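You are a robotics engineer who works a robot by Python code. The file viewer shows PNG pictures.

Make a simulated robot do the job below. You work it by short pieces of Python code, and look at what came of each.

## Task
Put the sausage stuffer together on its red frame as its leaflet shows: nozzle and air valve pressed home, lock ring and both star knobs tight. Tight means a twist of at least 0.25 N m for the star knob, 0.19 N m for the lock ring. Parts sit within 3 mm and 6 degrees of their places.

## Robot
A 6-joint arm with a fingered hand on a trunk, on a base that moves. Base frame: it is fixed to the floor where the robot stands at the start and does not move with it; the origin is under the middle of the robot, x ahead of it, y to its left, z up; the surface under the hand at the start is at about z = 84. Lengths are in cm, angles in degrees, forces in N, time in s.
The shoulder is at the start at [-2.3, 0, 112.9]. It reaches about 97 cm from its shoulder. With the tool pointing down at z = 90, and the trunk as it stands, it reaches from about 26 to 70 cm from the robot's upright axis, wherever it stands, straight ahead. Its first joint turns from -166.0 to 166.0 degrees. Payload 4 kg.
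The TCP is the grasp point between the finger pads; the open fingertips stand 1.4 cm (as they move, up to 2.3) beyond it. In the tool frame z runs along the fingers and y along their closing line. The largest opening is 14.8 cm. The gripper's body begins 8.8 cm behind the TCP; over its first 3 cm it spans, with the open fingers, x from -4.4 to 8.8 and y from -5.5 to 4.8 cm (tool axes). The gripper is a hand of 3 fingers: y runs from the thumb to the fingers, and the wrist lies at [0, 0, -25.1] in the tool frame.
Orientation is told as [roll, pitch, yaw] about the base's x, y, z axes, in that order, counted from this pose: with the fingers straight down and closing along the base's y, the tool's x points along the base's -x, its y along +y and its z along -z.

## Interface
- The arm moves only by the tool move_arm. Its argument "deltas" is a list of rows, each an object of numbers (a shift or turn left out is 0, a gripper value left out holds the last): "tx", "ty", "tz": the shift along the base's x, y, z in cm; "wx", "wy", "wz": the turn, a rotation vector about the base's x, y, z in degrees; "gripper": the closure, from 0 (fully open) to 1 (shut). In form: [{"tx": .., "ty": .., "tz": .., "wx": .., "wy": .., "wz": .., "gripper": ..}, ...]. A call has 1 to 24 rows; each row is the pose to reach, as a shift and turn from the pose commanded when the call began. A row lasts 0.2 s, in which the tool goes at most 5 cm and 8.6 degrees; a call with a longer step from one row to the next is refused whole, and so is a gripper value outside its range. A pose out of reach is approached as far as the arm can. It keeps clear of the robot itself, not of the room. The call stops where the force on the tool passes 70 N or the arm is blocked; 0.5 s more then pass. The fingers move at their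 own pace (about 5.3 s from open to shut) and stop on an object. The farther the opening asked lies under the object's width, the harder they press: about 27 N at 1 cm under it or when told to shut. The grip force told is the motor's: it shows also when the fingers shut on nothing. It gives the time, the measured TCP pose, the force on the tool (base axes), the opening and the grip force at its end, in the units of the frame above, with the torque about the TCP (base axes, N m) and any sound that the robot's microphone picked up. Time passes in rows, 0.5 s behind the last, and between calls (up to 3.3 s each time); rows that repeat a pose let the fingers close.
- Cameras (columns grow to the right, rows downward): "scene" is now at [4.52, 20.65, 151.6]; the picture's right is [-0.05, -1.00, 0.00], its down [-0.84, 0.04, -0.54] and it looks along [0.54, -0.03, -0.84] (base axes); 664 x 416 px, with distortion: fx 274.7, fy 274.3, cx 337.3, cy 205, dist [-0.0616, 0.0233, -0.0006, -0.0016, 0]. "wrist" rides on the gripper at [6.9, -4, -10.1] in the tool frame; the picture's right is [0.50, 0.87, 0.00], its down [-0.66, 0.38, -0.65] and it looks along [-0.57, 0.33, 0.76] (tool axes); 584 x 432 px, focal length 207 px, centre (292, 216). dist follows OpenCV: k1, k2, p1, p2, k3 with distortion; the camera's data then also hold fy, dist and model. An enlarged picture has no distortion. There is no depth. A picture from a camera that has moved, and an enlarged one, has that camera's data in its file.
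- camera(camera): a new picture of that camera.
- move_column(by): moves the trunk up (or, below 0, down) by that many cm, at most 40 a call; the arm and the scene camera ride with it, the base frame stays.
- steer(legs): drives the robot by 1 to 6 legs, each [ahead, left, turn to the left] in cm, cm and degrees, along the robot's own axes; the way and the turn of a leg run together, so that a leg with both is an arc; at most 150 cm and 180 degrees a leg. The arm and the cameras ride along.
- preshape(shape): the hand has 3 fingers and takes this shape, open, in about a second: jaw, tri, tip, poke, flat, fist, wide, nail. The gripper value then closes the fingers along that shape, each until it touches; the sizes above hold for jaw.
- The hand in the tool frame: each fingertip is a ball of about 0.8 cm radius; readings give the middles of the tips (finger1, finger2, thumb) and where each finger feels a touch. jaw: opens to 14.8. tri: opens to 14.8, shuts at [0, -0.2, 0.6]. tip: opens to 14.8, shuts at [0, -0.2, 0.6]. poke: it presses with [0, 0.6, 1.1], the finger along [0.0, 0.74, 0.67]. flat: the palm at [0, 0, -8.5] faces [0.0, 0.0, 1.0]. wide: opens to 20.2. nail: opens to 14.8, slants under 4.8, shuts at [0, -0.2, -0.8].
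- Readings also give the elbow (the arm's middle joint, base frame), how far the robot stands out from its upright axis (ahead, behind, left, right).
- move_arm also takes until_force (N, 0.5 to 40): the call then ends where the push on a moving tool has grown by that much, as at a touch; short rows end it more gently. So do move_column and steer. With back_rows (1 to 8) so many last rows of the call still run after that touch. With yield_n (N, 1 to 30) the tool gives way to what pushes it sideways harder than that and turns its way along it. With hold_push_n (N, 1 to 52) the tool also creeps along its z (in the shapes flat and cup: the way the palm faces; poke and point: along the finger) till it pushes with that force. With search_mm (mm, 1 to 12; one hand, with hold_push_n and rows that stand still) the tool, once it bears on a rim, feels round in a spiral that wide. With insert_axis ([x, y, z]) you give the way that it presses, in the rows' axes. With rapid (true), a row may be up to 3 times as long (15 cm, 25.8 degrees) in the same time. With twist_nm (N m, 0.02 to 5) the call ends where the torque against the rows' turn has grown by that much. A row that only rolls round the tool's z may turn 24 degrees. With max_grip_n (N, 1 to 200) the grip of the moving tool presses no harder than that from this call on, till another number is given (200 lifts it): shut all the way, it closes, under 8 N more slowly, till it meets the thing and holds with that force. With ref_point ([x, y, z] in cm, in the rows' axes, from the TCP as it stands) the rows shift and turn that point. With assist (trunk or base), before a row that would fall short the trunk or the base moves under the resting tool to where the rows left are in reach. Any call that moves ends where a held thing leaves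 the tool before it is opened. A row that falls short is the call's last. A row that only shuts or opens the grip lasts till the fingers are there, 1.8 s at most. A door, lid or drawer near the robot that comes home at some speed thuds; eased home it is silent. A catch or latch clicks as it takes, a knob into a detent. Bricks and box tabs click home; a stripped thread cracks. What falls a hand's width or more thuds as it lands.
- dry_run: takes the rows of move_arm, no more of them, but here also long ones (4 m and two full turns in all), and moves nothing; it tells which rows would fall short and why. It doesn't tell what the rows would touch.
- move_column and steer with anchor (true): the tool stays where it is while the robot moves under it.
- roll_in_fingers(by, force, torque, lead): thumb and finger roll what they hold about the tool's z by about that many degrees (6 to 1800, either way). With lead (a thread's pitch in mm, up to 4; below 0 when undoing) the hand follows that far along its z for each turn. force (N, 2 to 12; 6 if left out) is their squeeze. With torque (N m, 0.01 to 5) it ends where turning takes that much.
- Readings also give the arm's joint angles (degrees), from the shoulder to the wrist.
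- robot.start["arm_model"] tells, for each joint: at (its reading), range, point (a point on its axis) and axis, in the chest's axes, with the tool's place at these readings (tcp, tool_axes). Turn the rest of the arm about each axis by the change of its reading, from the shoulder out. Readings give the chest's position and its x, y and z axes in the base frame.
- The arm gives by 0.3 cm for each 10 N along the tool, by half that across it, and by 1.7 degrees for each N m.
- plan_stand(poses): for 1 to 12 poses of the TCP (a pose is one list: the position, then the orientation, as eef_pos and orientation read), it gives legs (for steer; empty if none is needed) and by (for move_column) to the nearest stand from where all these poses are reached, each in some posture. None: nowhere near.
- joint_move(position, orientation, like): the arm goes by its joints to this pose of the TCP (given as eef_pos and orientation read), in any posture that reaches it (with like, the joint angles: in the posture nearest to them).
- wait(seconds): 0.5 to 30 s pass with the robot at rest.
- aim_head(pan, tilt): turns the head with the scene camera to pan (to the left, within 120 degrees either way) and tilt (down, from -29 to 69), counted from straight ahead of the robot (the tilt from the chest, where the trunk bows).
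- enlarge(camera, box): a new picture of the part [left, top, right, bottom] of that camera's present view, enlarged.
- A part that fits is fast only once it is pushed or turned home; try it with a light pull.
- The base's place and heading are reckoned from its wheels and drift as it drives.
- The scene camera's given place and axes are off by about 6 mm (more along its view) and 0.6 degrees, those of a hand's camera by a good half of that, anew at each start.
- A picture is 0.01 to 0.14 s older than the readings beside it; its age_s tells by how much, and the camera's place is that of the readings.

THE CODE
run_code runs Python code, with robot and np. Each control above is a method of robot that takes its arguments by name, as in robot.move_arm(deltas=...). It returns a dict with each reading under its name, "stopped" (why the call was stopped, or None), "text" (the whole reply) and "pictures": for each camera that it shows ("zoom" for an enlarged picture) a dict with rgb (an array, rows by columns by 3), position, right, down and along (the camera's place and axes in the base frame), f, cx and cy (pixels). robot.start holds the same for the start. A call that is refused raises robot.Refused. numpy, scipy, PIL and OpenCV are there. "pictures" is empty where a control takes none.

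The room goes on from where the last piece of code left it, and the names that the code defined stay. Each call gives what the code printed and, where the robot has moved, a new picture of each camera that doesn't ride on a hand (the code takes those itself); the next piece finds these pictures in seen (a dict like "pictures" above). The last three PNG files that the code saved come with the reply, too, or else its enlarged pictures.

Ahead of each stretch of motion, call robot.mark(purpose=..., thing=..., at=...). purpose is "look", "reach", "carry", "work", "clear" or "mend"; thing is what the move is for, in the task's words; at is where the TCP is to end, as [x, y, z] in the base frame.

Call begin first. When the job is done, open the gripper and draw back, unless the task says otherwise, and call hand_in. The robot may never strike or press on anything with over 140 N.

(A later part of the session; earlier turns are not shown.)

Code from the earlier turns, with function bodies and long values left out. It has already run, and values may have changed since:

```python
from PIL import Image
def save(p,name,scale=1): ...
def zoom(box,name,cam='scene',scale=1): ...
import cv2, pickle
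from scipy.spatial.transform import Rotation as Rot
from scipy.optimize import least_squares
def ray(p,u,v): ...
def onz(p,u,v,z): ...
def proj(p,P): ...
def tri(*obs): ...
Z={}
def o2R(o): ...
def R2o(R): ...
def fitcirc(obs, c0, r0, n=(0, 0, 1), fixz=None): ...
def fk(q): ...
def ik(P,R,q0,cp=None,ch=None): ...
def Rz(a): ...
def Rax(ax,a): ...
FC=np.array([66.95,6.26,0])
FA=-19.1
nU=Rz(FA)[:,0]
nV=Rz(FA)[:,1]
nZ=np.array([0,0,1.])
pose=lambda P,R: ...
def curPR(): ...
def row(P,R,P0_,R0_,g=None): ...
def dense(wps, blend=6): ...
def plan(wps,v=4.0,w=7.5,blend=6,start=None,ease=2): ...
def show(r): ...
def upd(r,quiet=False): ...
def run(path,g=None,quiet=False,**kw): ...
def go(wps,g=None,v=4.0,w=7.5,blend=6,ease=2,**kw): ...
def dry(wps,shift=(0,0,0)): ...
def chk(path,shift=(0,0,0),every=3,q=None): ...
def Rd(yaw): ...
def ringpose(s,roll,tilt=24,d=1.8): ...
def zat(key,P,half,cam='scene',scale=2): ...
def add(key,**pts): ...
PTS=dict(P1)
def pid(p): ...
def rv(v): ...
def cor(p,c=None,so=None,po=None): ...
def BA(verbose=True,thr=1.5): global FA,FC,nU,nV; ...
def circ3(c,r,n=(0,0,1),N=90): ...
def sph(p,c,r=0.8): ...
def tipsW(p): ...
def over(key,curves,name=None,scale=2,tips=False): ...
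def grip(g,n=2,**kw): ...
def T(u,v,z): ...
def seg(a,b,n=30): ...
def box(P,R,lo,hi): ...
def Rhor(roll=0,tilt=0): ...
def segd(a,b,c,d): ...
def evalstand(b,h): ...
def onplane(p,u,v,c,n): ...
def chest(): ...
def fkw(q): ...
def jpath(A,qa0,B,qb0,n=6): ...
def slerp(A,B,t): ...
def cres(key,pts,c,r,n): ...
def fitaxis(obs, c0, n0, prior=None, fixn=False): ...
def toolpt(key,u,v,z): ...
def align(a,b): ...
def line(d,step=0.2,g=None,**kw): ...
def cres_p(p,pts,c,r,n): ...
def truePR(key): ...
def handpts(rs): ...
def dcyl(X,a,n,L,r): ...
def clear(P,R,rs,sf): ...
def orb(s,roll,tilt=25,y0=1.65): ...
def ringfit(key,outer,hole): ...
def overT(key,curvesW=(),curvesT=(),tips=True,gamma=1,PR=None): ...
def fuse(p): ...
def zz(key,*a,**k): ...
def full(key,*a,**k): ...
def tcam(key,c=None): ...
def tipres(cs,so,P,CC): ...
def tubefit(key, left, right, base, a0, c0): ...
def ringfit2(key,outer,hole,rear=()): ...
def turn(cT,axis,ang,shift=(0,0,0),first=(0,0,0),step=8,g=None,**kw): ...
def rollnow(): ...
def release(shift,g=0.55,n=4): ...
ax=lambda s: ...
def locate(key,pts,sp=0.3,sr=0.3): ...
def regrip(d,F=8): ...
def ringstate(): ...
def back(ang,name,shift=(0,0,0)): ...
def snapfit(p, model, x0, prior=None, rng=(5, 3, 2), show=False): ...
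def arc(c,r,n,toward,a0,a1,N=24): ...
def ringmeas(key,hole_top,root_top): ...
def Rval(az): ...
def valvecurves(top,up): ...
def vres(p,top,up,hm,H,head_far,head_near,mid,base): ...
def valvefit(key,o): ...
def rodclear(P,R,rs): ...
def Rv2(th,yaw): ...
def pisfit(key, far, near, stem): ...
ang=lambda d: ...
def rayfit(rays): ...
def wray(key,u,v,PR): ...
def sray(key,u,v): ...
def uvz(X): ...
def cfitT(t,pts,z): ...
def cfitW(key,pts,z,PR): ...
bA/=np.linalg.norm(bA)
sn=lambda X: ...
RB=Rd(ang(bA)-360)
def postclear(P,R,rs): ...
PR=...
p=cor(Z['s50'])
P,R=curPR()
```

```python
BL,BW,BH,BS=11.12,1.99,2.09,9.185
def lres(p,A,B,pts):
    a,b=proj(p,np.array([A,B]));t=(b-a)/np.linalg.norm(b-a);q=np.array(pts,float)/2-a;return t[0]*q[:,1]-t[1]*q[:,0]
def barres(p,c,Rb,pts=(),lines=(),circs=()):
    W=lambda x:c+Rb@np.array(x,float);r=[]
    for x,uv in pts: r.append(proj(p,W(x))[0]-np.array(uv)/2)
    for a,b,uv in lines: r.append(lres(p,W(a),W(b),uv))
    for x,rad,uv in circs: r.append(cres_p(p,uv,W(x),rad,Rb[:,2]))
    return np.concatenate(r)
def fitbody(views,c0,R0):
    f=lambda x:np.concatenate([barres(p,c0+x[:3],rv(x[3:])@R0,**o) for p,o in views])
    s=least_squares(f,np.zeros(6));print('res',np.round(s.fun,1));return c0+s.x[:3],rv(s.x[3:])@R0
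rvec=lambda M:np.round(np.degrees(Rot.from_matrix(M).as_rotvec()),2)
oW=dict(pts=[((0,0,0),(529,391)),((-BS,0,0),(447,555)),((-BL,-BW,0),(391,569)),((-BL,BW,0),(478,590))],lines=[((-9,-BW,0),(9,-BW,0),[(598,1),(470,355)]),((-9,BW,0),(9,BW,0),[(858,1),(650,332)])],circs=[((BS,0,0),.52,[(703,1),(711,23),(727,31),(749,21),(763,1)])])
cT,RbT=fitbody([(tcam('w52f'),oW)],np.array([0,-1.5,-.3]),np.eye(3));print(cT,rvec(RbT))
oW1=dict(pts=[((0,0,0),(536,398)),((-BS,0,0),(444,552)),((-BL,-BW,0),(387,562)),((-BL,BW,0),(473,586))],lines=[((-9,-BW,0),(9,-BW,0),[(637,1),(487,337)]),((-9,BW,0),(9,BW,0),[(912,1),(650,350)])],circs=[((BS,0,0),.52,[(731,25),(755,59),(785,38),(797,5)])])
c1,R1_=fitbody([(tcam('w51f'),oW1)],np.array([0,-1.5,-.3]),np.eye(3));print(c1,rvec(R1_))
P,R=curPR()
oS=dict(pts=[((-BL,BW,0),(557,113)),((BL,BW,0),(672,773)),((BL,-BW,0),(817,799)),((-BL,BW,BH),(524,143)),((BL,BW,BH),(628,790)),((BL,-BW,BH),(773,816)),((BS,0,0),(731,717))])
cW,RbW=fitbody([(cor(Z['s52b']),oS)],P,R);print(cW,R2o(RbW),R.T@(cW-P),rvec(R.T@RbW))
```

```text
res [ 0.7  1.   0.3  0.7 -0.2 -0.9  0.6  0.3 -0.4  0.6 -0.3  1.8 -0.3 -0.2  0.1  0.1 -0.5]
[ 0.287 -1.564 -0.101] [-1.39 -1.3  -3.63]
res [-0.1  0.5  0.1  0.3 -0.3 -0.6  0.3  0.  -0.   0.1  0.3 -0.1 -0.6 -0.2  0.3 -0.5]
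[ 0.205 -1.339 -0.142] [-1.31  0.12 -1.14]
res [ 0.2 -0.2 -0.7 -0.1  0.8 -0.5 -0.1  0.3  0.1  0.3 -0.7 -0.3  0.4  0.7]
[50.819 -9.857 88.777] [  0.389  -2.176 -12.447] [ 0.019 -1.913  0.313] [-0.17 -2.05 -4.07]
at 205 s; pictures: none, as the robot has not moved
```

```python
cT=np.array([0.2,-1.7,0.0]);RbT=rv([-0.8,-1.7,-3.9])
RbF=Rd(FA-90);Rt=RbF@RbT.T;Pt=T(0,0,114.0)-Rt@cT;print(Pt,R2o(Rt))
P,R=curPR()
wps=[(P+[0,0,7],slerp(R,Rt,.03)),(np.array([53.0,-5.5,116]),slerp(R,Rt,.5)),(Pt+[-2,-2,1.2],slerp(R,Rt,.95)),(Pt,Rt)]
path=plan(wps,v=2.6,w=5.5,blend=4,ease=3)
G=np.array([[x,y,z] for x in np.linspace(-BL,BL,45) for y in (-BW,0,BW) for z in (0,BH)])
def barclear(P,R):
    X=P+(cT+G@RbT.T)@R.T
    return np.round([dcyl(X,np.r_[c[:2],84],nZ,h-84,r).min() for c,h,r in [(PTS['studL'],109.9,.9),(PTS['studR'],109.9,.9),(FC,110.7,.7),(FC,102.8,6.1),(PTS['crankh'],95.8,1.3)]],1)
cl=np.array([barclear(*x) for x in path]);print(cl.T);chk(path,every=6)
if cl[:-4].min()>1.5 and cl.min()>1:
    r=run(path)
    full('w53f','wrist');zat('s53',T(0,0,111.5),8.5)
```

```text
[ 68.075   6.377 113.969] [  -0.857    1.671 -112.27 ]
[[26.2 26.3 26.5 26.5 27.2 27.5 27.6 27.3 26.8 26.1 25.1 23.5 21.2 18.5 15.4 12.4  9.5  6.8  4.4  3.2  2.7  2.3  2. ]
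 [ 7.9  8.   8.1  8.2  8.8  9.3  9.7  9.9 10.1 10.2 10.2  9.8  9.   7.7  6.1  4.7  3.8  3.4  3.3  3.1  2.8  2.3  2. ]
 [17.2 17.3 17.5 17.6 18.2 18.6 18.8 18.8 18.7 18.3 17.8 16.7 15.  12.9 10.4  7.9  5.7  3.8  2.6  2.3  2.   1.5  1.2]
 [11.8 11.9 12.1 12.2 12.8 13.2 13.4 13.5 13.7 14.1 14.8 14.8 14.2 13.  11.7 10.9 10.6 10.5 10.4 10.2  9.8  9.4  9.1]
 [ 9.7  9.7  9.7  9.7  9.6  9.8 10.6 11.7 13.1 14.8 16.6 18.2 19.2 19.9 20.4 21.1 21.9 22.8 23.9 24.8 25.8 26.4 26.8]]
   0 [51.4 -8.  89.8] [  39.   26.    0.  118.   10.   31. -119.] 0.0
   6 [ 52.   -7.1 103.3] [ 39.  11.   0. 113.   6.  51. -96.] 0.0
   12 [ 54.5  -4.4 115.5] [ 35.   4.   0. 100.   5.  71. -57.] 0.0
   18 [ 64.2   2.9 115.3] [ 21.  12.   0.  88.   4.  74. -10.] 0.0
   22 [ 68.1   6.4 114. ] [16. 17.  0. 83.  4. 74.  6.] 0.0
t: 209.9 | eef_pos: [68.04, 6.36, 113.85] | orientation: [-1.0, 1.7, -112.3] | contact_force: [0.4, -0.4, -3.6] | ft_torque: [-0.06, -0.05, 0.0] | grip_width: 4.13 | finger_force: 19.8 | fingertips: [[1.56, 0.79, 0.11], [0.07, 0.78, 0.42], [0.0, -4.06, 0.59]] | touch: [[1.55, 0.32, 0.53], [0.07, 0.38, 0.49], [-0.04, -3.79, 0.5]] | joint angles: [15.6, 17.1, 0.0, 82.9, 3.9, 73.7, 6.2] | joints allow a turn about the tool's z of: [160.0, -170.0]
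at 210 s; pictures: scene, w53f.png, s53.png
```

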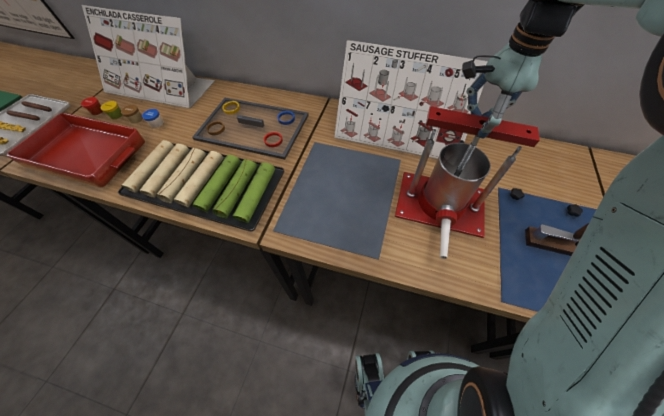

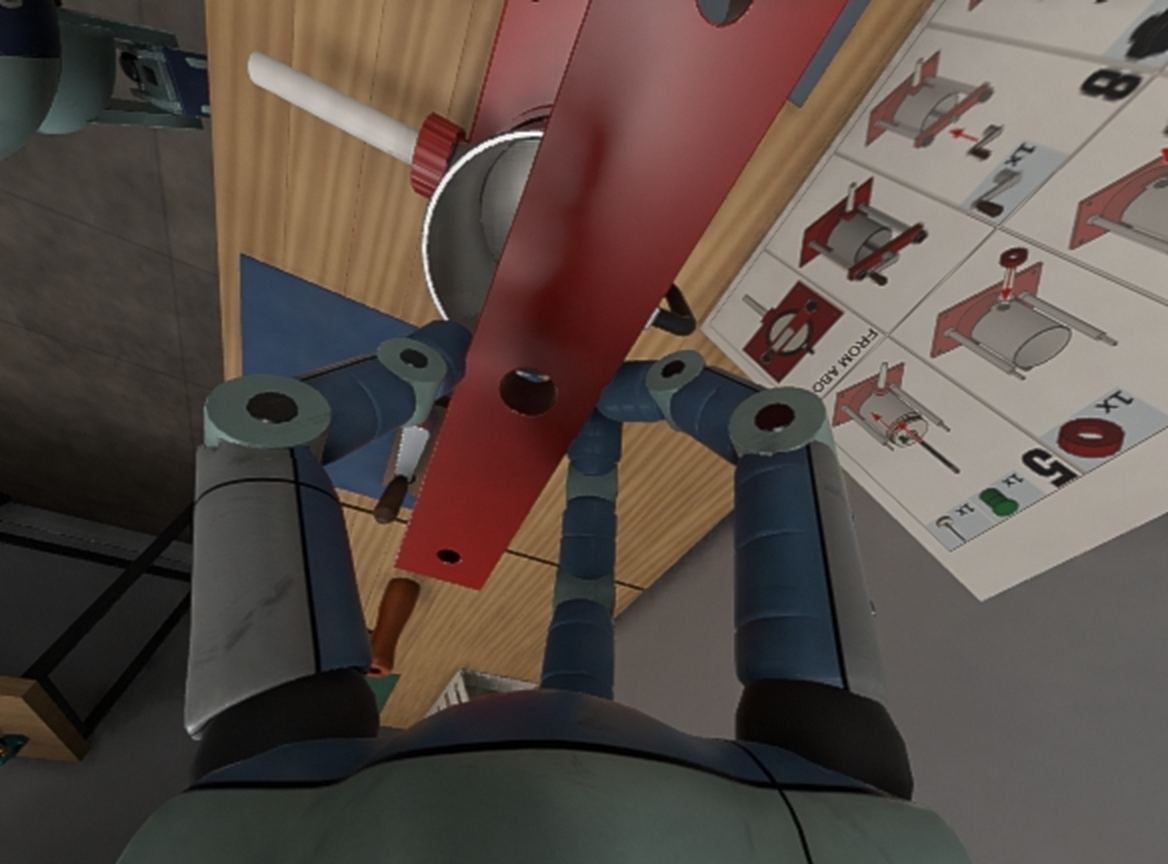

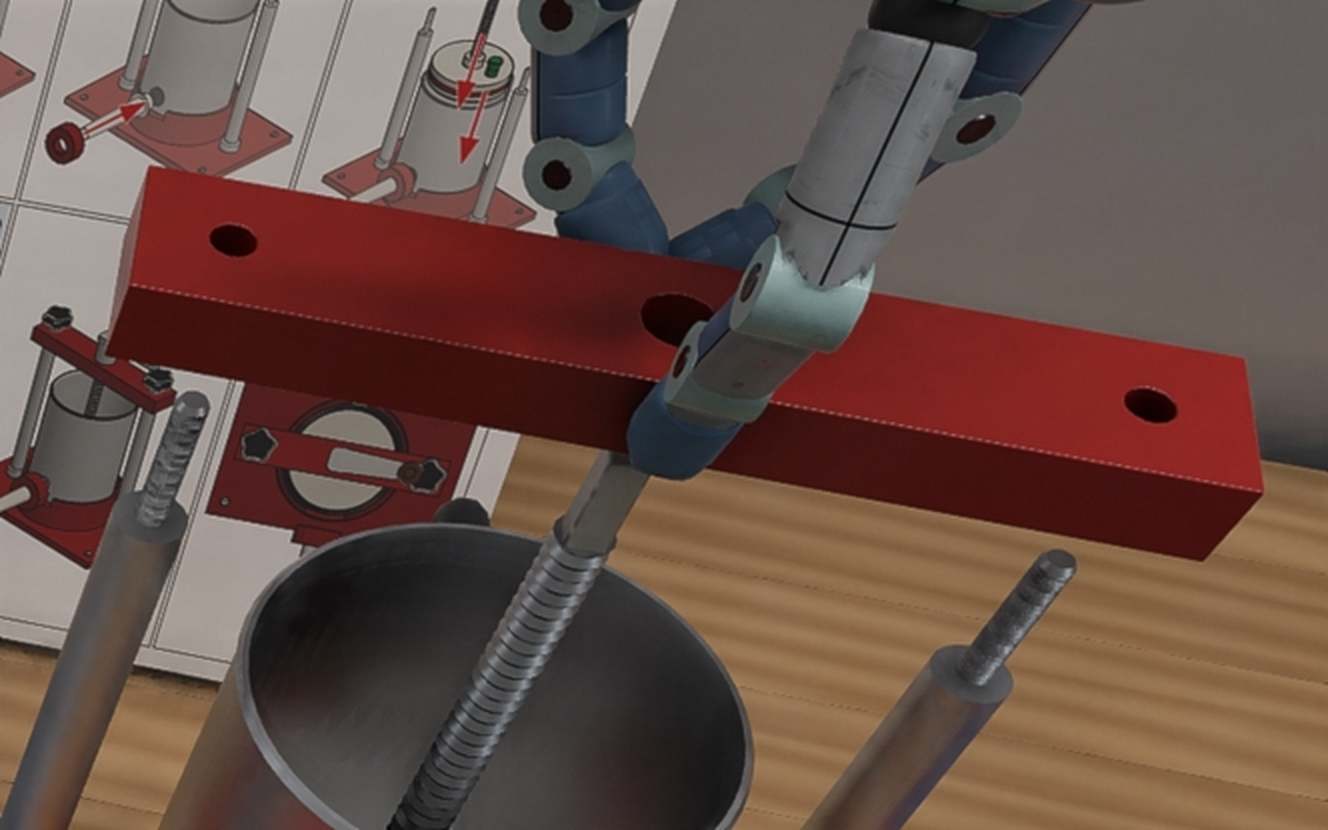

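```python
zat('s53L',T(0,9.2,112),3.6);zat('s53R',T(0,-9.2,112),3.6);zz('w53m',[195,55,345,215],'wrist')
```

```text
at 210 s; pictures: s53L.png, s53R.png, w53m.png
```

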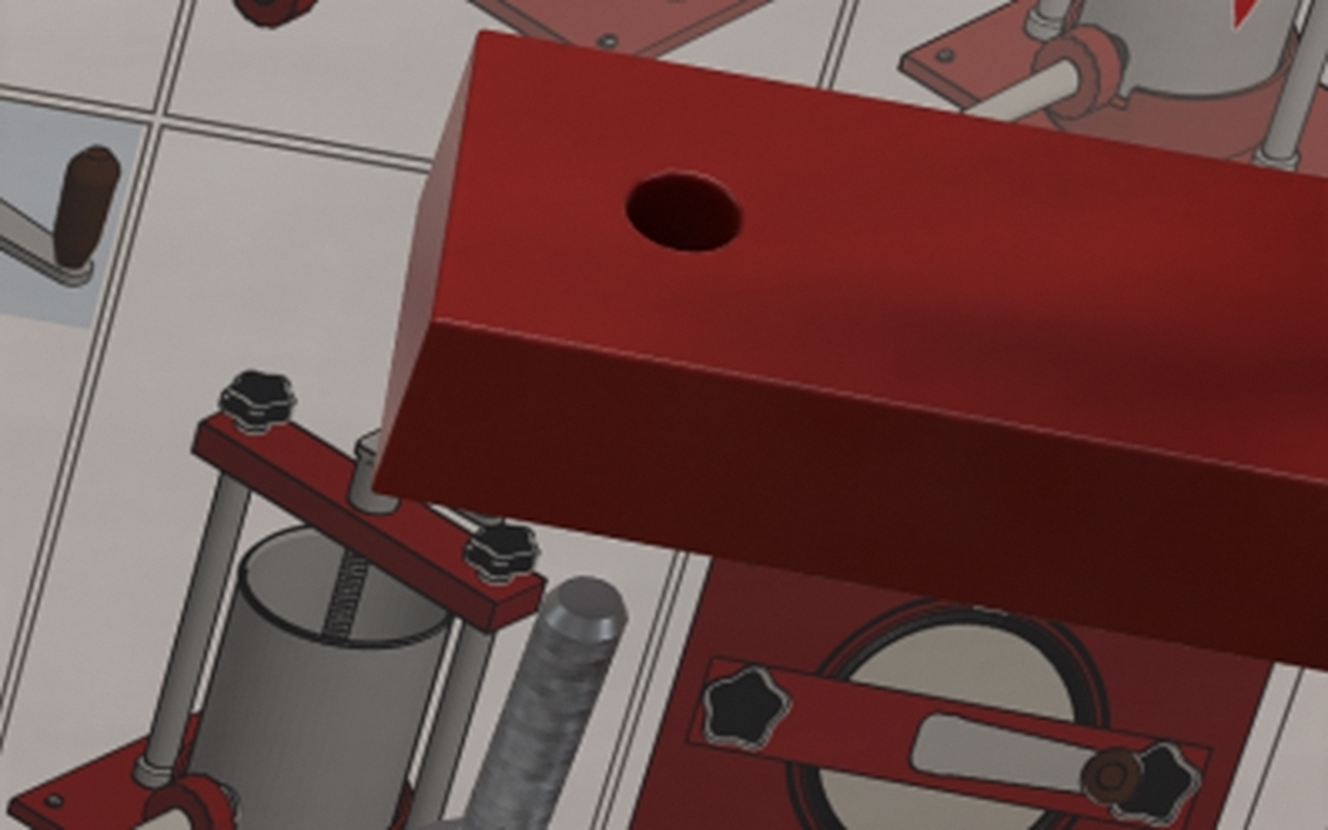

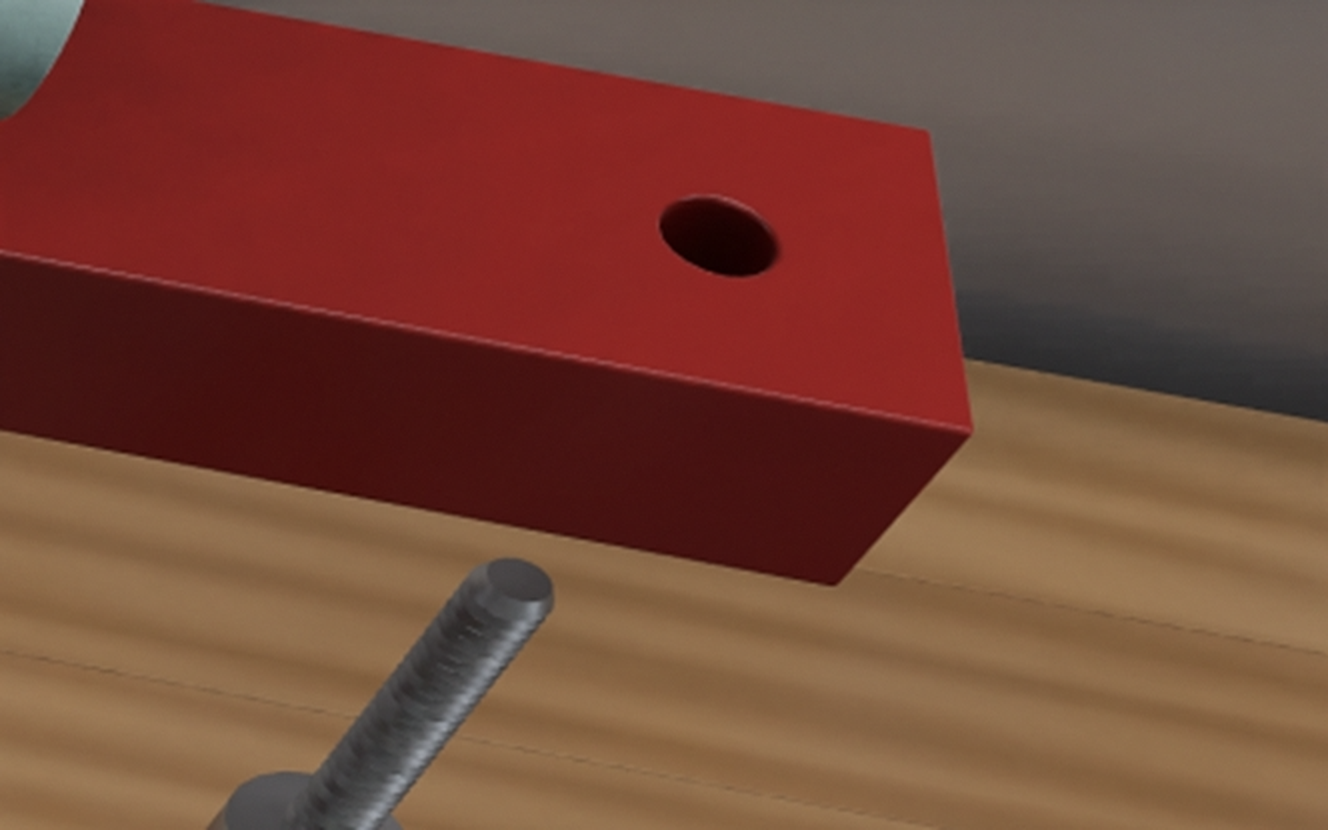

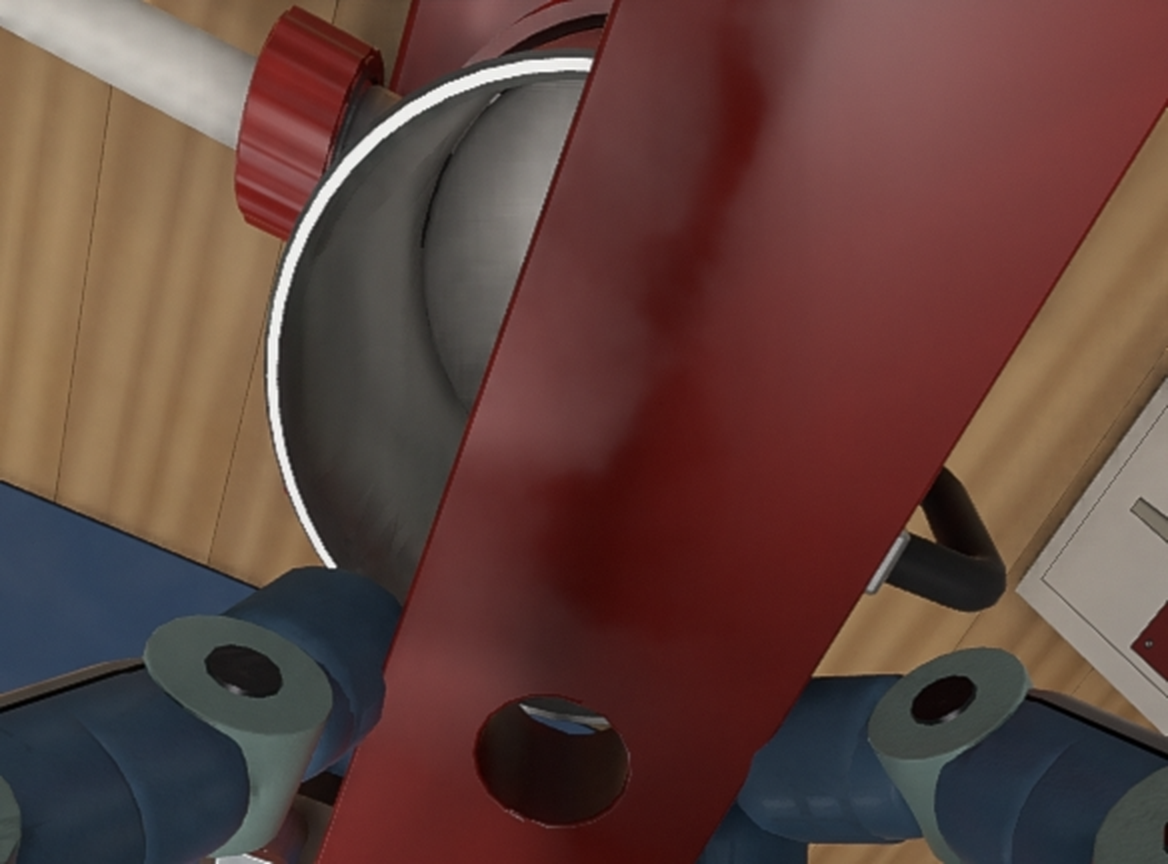

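```python
pL,pR=cor(Z['s53L']),cor(Z['s53R'])
sL=onz(pL,587/2,597/2,109.9);sR=onz(pR,519/2,580/2,109.9);print(uvz(sL),uvz(sR),np.linalg.norm(sL-sR)/2)
P,R=curPR()
def f53(x,useW=True):
    c=T(0,0,113.9)+x[:3];Rb=rv(x[3:6])@RbF;L,W,H=np.array([BL,BW,BH])+x[12:15]
    r=[barres(pL,c,Rb,pts=[((BS,0,0),(684,211)),((L,W,0),(478,29)),((L,-W,0),(435,320)),((L,-W,H),(373,492))],lines=[((9,W,0),(0,W,0),[(1327,177)]),((9,-W,0),(0,-W,0),[(1327,484)]),((9,-W,H),(0,-W,H),[(1327,670)])]),
       barres(pR,c,Rb,pts=[((-BS,0,0),(719,236)),((-L,W,0),(930,130)),((-L,-W,0),(974,433)),((-L,-W,H),(836,587))],lines=[((-9,W,0),(0,W,0),[(190,1)]),((-9,-W,0),(0,-W,0),[(1,254)]),((-9,-W,H),(0,-W,H),[(1,430)])])]
    P_,R_=P+x[6:9],rv(x[9:12])@R;tf=tcam('w53f');tm=tcam('w53m');ct,Rt_=R_.T@(c-P_),R_.T@Rb
    if useW:
        r+=[barres(tf,ct,Rt_,pts=[((-BS,0,0),(448,556)),((-L,-W,0),(394,569)),((-L,W,0),(481,590))],lines=[((-9,-W,0),(9,-W,0),[(588,1)]),((-9,W,0),(9,W,0),[(850,1)])],circs=[((BS,0,0),.52,[(696,1),(705,21),(720,28),(741,18),(753,1)])]),
        barres(tm,ct,Rt_,lines=[((-9,-W,0),(9,-W,0),[(610,1),(470,415),(318,862)]),((-9,W,0),(9,W,0),[(1167,107),(815,675)])],circs=[((0,0,0),.83,[(473,755),(632,765),(545,694),(558,828)])])/2,
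        (proj(tf,R_.T@(PTS['matR_FL']-P_))[0]-np.array([241,253])/2),
        cres_p(tm,[(580,65),(450,88),(340,175),(285,275),(273,370),(290,480),(330,562)],R_.T@(T(-.05,0,102.8)-P_),5.87,R_.T@nZ)/3]
    return np.concatenate(r+[x[6:9]/.3,x[9:12]/.3,x[12:15]/.05])
for uw in (False,True):
    s=least_squares(f53,np.zeros(15),args=(uw,));x=s.x;sd=np.sqrt(np.diag(np.linalg.inv(s.jac.T@s.jac)))
    c=T(0,0,113.9)+x[:3];Rb=rv(x[3:6])@RbF;print(np.round(s.fun,1));print(uvz(c),rvec(RbF.T@Rb),x[6:],'sd',sd[:6])
    print('hole bottoms',[uvz(c+Rb@[a,0,BH]) for a in (BS,0,-BS)])
    if not uw: cS,RbS=c,Rb
```

```text
[  0.06   9.2  109.9 ] [  0.05  -9.21 109.9 ] 9.205711280629897
[ 0.1  0.5  1.  -0.6 -0.4 -0.1 -0.6  0.2 -0.3  0.3 -0.7  0.3  0.5 -0.3  0.4  0.3 -0.5 -0.4 -0.3 -0.5 -0.2 -0.   0.  -0.   0.   0.  -0.  -0.   0.8 -0.5 -2.5]
[  0.07   0.42 114.12] [-1.66  0.87 -0.61] [ 0.    -0.     0.     0.    -0.    -0.     0.041 -0.024 -0.127] sd [0.096 0.058 0.08  0.183 0.409 0.285]
hole bottoms [array([  0.03,   9.63, 112.17]), array([  0.13,   0.45, 112.03]), array([  0.23,  -8.73, 111.89])]
[ 0.4  0.6  1.6 -0.5 -0.8 -0.3 -0.4  0.2 -0.2  0.3 -0.8 -0.6  0.2 -0.4  0.1  0.1 -0.5  0.2  0.  -0.6 -0.2  0.1  0.6  0.2 -0.6 -0.7 -0.2  0.5 -0.4  0.4  0.1
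 -0.1 -0.5 -0.3 -0.3 -0.8 -0.1  0.5 -0.2  0.4 -0.7 -1.  -1.1 -0.4 -0.4  0.1 -0.1  0.3  0.1  0.5  0.2  0.3  0.3  0.9  1.   0.  -0.5 -0.3 -0.3  1.  -0.  -2.6]
[  0.22   0.38 114.01] [-1.28  0.63 -0.31] [ 0.265  0.296  0.012 -0.145 -0.082 -0.099  0.051 -0.001 -0.13 ] sd [0.041 0.027 0.035 0.124 0.292 0.152]
hole bottoms [array([  0.22,   9.59, 112.02]), array([  0.27,   0.41, 111.92]), array([  0.32,  -8.78, 111.82])]
at 210 s; pictures: none, as the robot has not moved
```

```python
BL,BW,BH,BS=11.19,2.0,1.98,9.2
x=least_squares(f53,np.zeros(15)).x;c=T(0,0,113.9)+x[:3];Rb=rv(x[3:6])@RbF;print(uvz(c),rvec(RbF.T@Rb))
def movebody(c,Rb,c2,Rb2):
    P,R=curPR();D=Rb2@Rb.T;return c2+D@(P-c),D@R
r=go([movebody(c,Rb,T(0.05,0,111.0+BH),RbF)],v=0.4,ease=1)
zat('s54L',T(0,9.2,111.3),3.6);zat('s54R',T(0,-9.2,111.3),3.6);full('w54f','wrist')
```

```text
[  0.26   0.37 113.98] [-1.27  0.7  -0.39]
t: 211.0 | eef_pos: [67.72, 6.06, 112.83] | orientation: [-2.1, 1.1, -112.3] | contact_force: [-0.3, 0.7, -4.9] | ft_torque: [-0.07, -0.08, -0.02] | grip_width: 4.13 | finger_force: 20.3 | fingertips: [[1.56, 0.79, 0.11], [0.07, 0.78, 0.42], [0.0, -4.06, 0.59]] | touch: [[1.52, 0.25, 0.59], [0.16, 0.3, 0.52], [-0.05, -3.66, 0.63]] | joint angles: [15.8, 17.7, 0.0, 83.7, 3.5, 73.4, 6.2] | joints allow a turn about the tool's z of: [160.0, -170.0]
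at 211 s; pictures: scene, s54L.png, s54R.png, w54f.png
```

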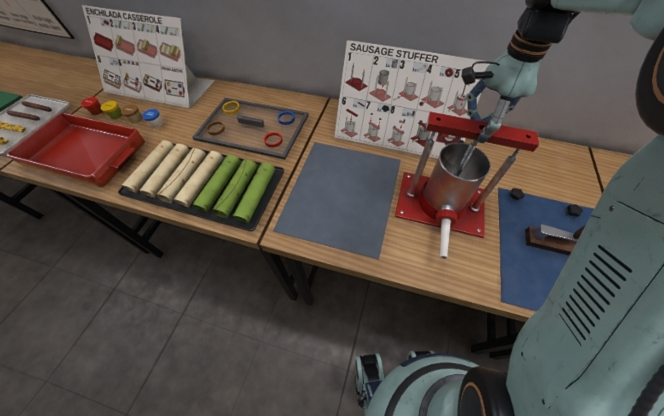

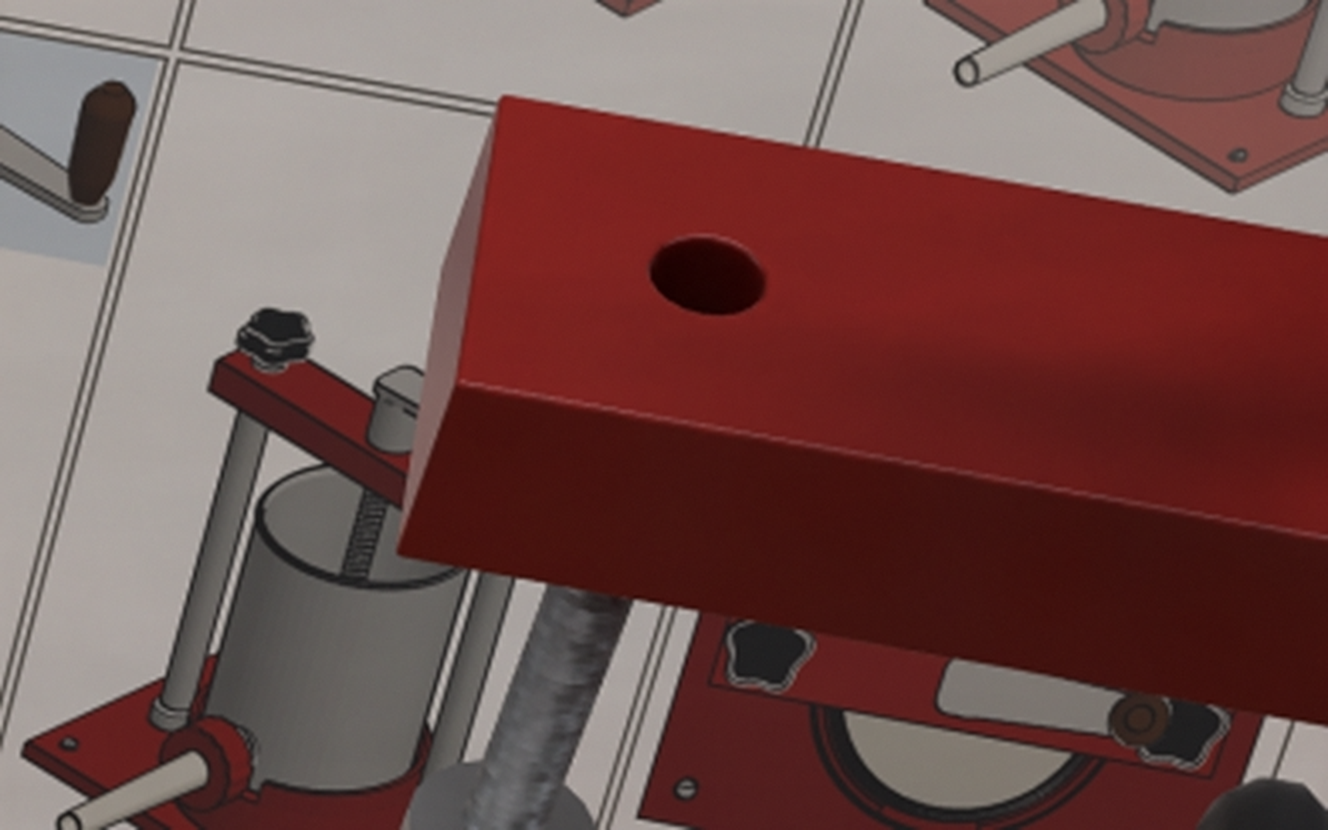

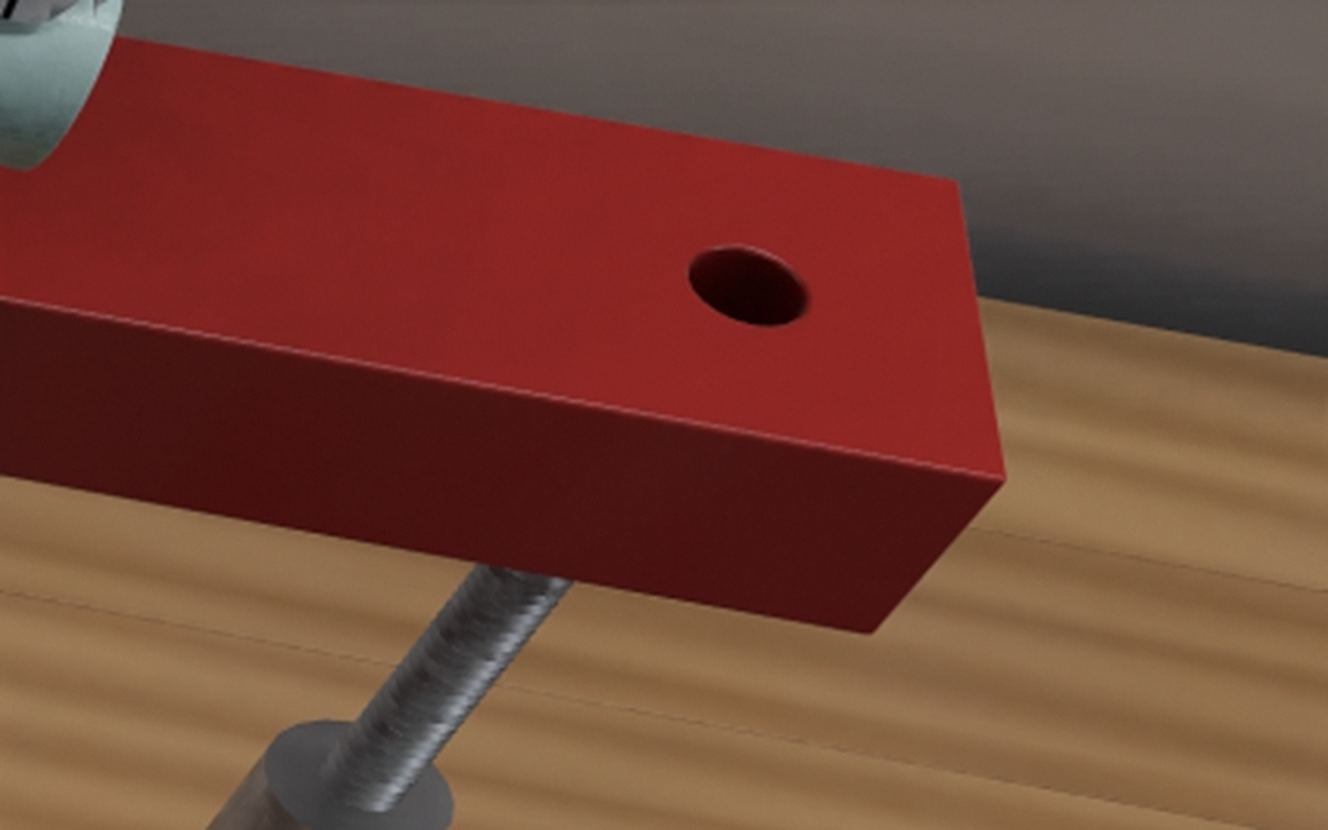

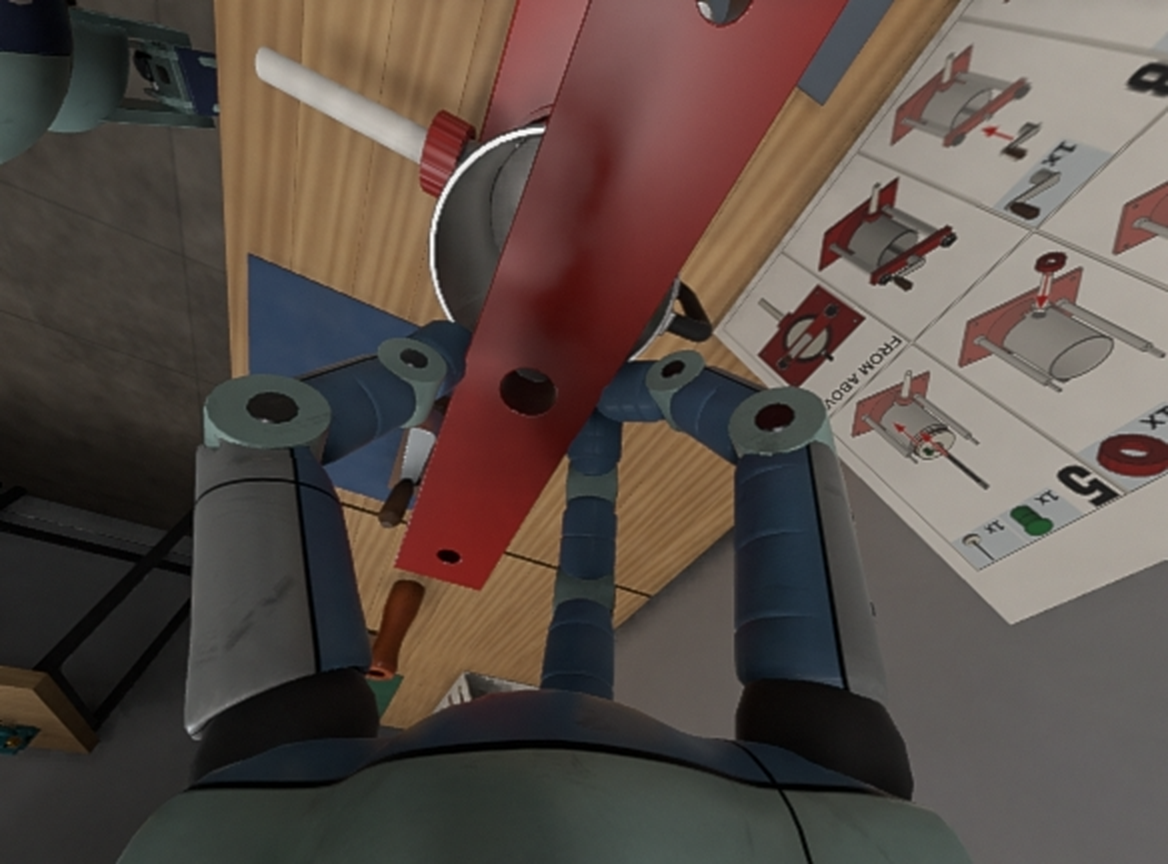

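```python
x53=x.copy();P53=Z['w53f']['eef'][0]+x[6:9];R53=rv(x[9:12])@Z['w53f']['eef'][1];cT=R53.T@(c-P53);RbT=R53.T@Rb;L,W,H=np.array([BL,BW,BH])+x[12:15];print(cT,rvec(RbT),L,W,H)
pL,pR=cor(Z['s54L']),cor(Z['s54R'])
vL=dict(pts=[((BS,0,0),(708,275)),((L,W,0),(501,95)),((L,-W,0),(460,383)),((L,-W,H),(397,553))],lines=[((9,W,0),(0,W,0),[(1327,237)]),((9,-W,0),(0,-W,0),[(1327,540)]),((9,-W,H),(0,-W,H),[(1327,725)])])
vR=dict(pts=[((-BS,0,0),(748.5,285)),((-L,W,0),(959,181)),((-L,-W,0),(1007,481)),((-L,-W,H),(872,635))],lines=[((-9,W,0),(0,W,0),[(120,37)]),((-9,-W,0),(0,-W,0),[(1,299)]),((-9,-W,H),(0,-W,H),[(1,474)])])
c,Rb=fitbody([(pL,vL),(pR,vR)],T(0,0,113),RbF);print(uvz(c),rvec(RbF.T@Rb),[uvz(c+Rb@[a,0,BH]) for a in (BS,0,-BS)])
P,R=curPR();P_=P+x53[6:9];R_=rv(x53[9:12])@R;c2=P_+R_@cT;Rb2=R_@RbT;print('by arm',uvz(c2),rvec(RbF.T@Rb2),[uvz(c2+Rb2@[a,0,BH]) for a in (BS,0,-BS)])
zz('w54h',[340,0,390,30],'wrist');zz('w54m',[240,175,290,215],'wrist')
Rq=Rb@RbT.T;Pq=c-Rq@cT
overT('w54h',[circ3(T(.05,9.2,109.9),.3),circ3(T(.05,9.2,106.3),.9)],[circ3(cT+RbT@[BS,0,h],.52,RbT[:,2]) for h in (0,BH)],False,.7,(Pq,Rq))
sqr=lambda c,a,h:np.vstack([np.linspace(c+h*(Rz(a+90*k)@[1,1,0]),c+h*(Rz(a+90*k+90)@[1,1,0]),20) for k in range(4)])
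overT('w54m',[sqr(T(0,0,110.7),FA,.5)],[circ3(cT+RbT@[0,0,h],.83,RbT[:,2]) for h in (0,BH)],False,.7,(Pq,Rq))
```

```text
[ 0.239 -1.61  -0.096] [-2.15 -0.93 -4.38] 11.185278564267136 1.9931866485020362 1.9534415798608868
res [ 0.2  0.3  1.1 -0.6 -1.3 -0.3  0.3  1.   0.4  0.6 -0.6 -0.5  0.6 -0.6 -0.   0.3 -0.5  0.5  0.1 -0.4 -0.   0.3]
[ -0.02   0.01 112.97] [-0.04  0.11 -0.2 ] [array([ -0.05,   9.21, 111.  ]), array([ -0.02,   0.01, 110.99]), array([  0.01,  -9.19, 110.97])]
by arm [  0.05  -0.02 112.99] [-0.13  0.18 -0.41] [array([ -0.01,   9.19, 111.04]), array([  0.06,  -0.01, 111.01]), array([  0.12,  -9.21, 110.98])]
at 211 s; pictures: w54m.png, w54h_o.png, w54m_o.png
```

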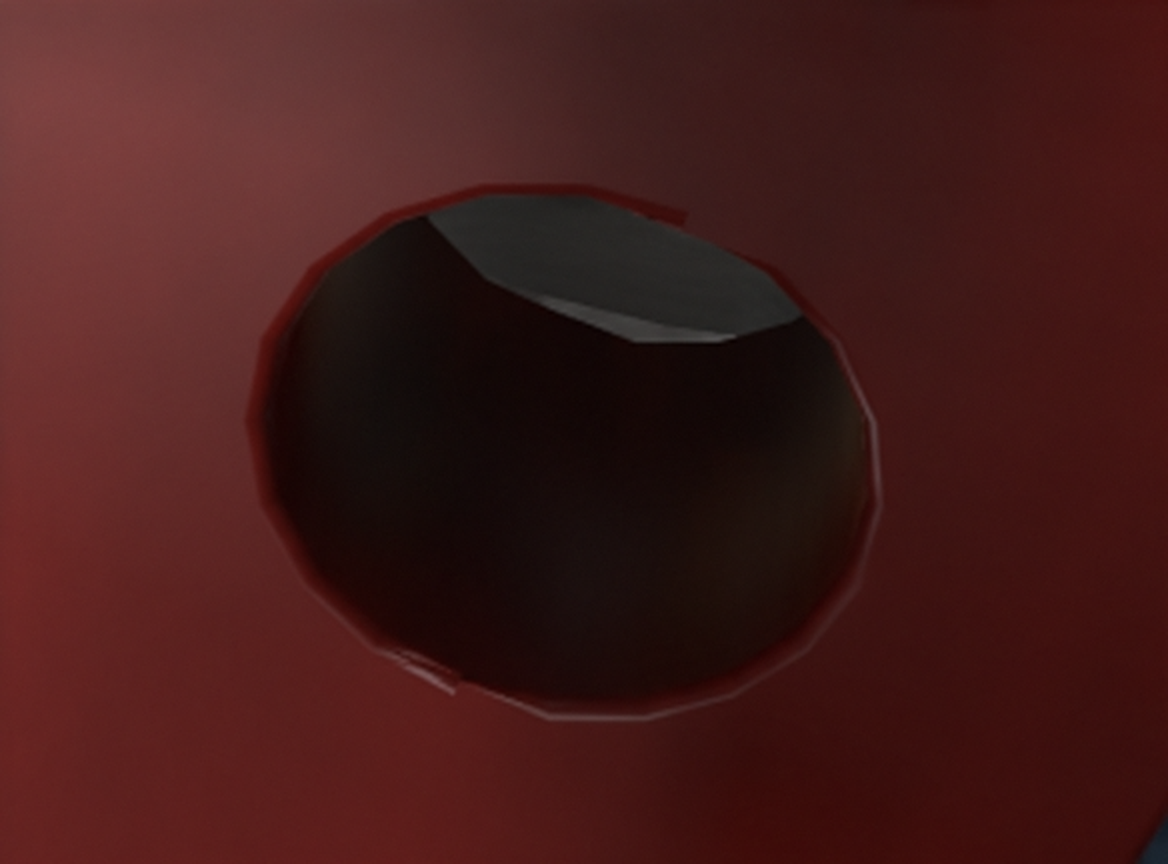

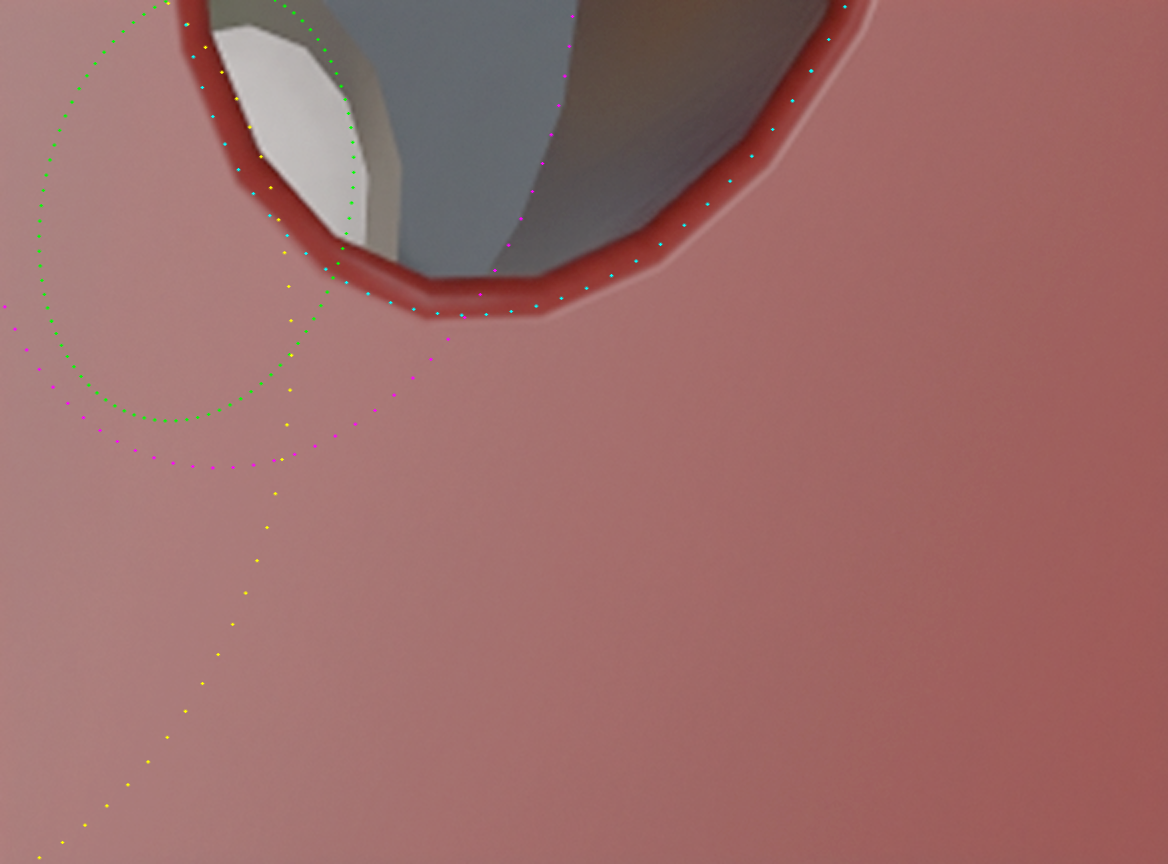

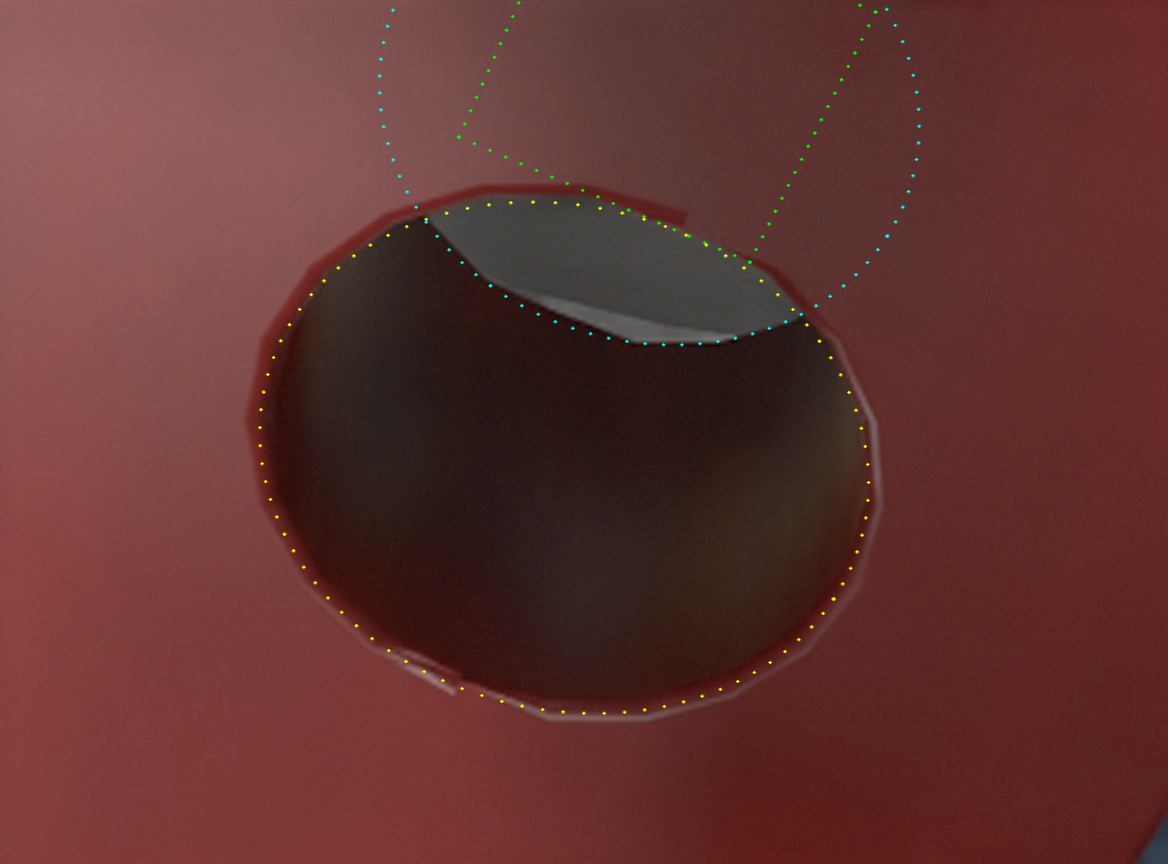

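```python
P,R=curPR();P1,R1=movebody(c,Rb,c+0.07*nU-0.04*nV,Rz(-0.25)@Rb)
zs=np.r_[0.1,0.25,0.45,0.65,0.85,1.0,1.15,1.3,1.5,1.8,2.2,2.6,3.0,3.4,3.8,4.15,4.4,4.6,4.75,4.9,5.05]
r=upd(robot.move_arm(deltas=[row(P1-z*nZ,R1,P,R) for z in zs],until_force=3.0))
zat('s55',T(0,0,108.5),8.5);full('w55f','wrist')
```

```text
t: 215.8 | eef_pos: [67.77, 5.92, 108.09] | orientation: [-2.5, 1.0, -112.8] | contact_force: [0.1, -0.9, -2.1] | ft_torque: [0.0, 0.03, 0.02] | grip_width: 4.16 | finger_force: 20.2 | fingertips: [[1.56, 0.79, 0.11], [0.07, 0.78, 0.42], [0.0, -4.06, 0.59]] | touch: [[1.55, 0.24, 0.56], [0.1, 0.2, 0.51], [0.11, -3.67, 0.61]] | joint angles: [15.8, 20.1, 0.0, 88.0, 3.6, 67.2, 6.3] | joints allow a turn about the tool's z of: [160.0, -170.0] | stopped in row 21: the force on the tool changed by as much as was asked; the commanded pose now lies on the row's line, as far along as the tool got
at 216 s; pictures: scene, s55.png, w55f.png
```

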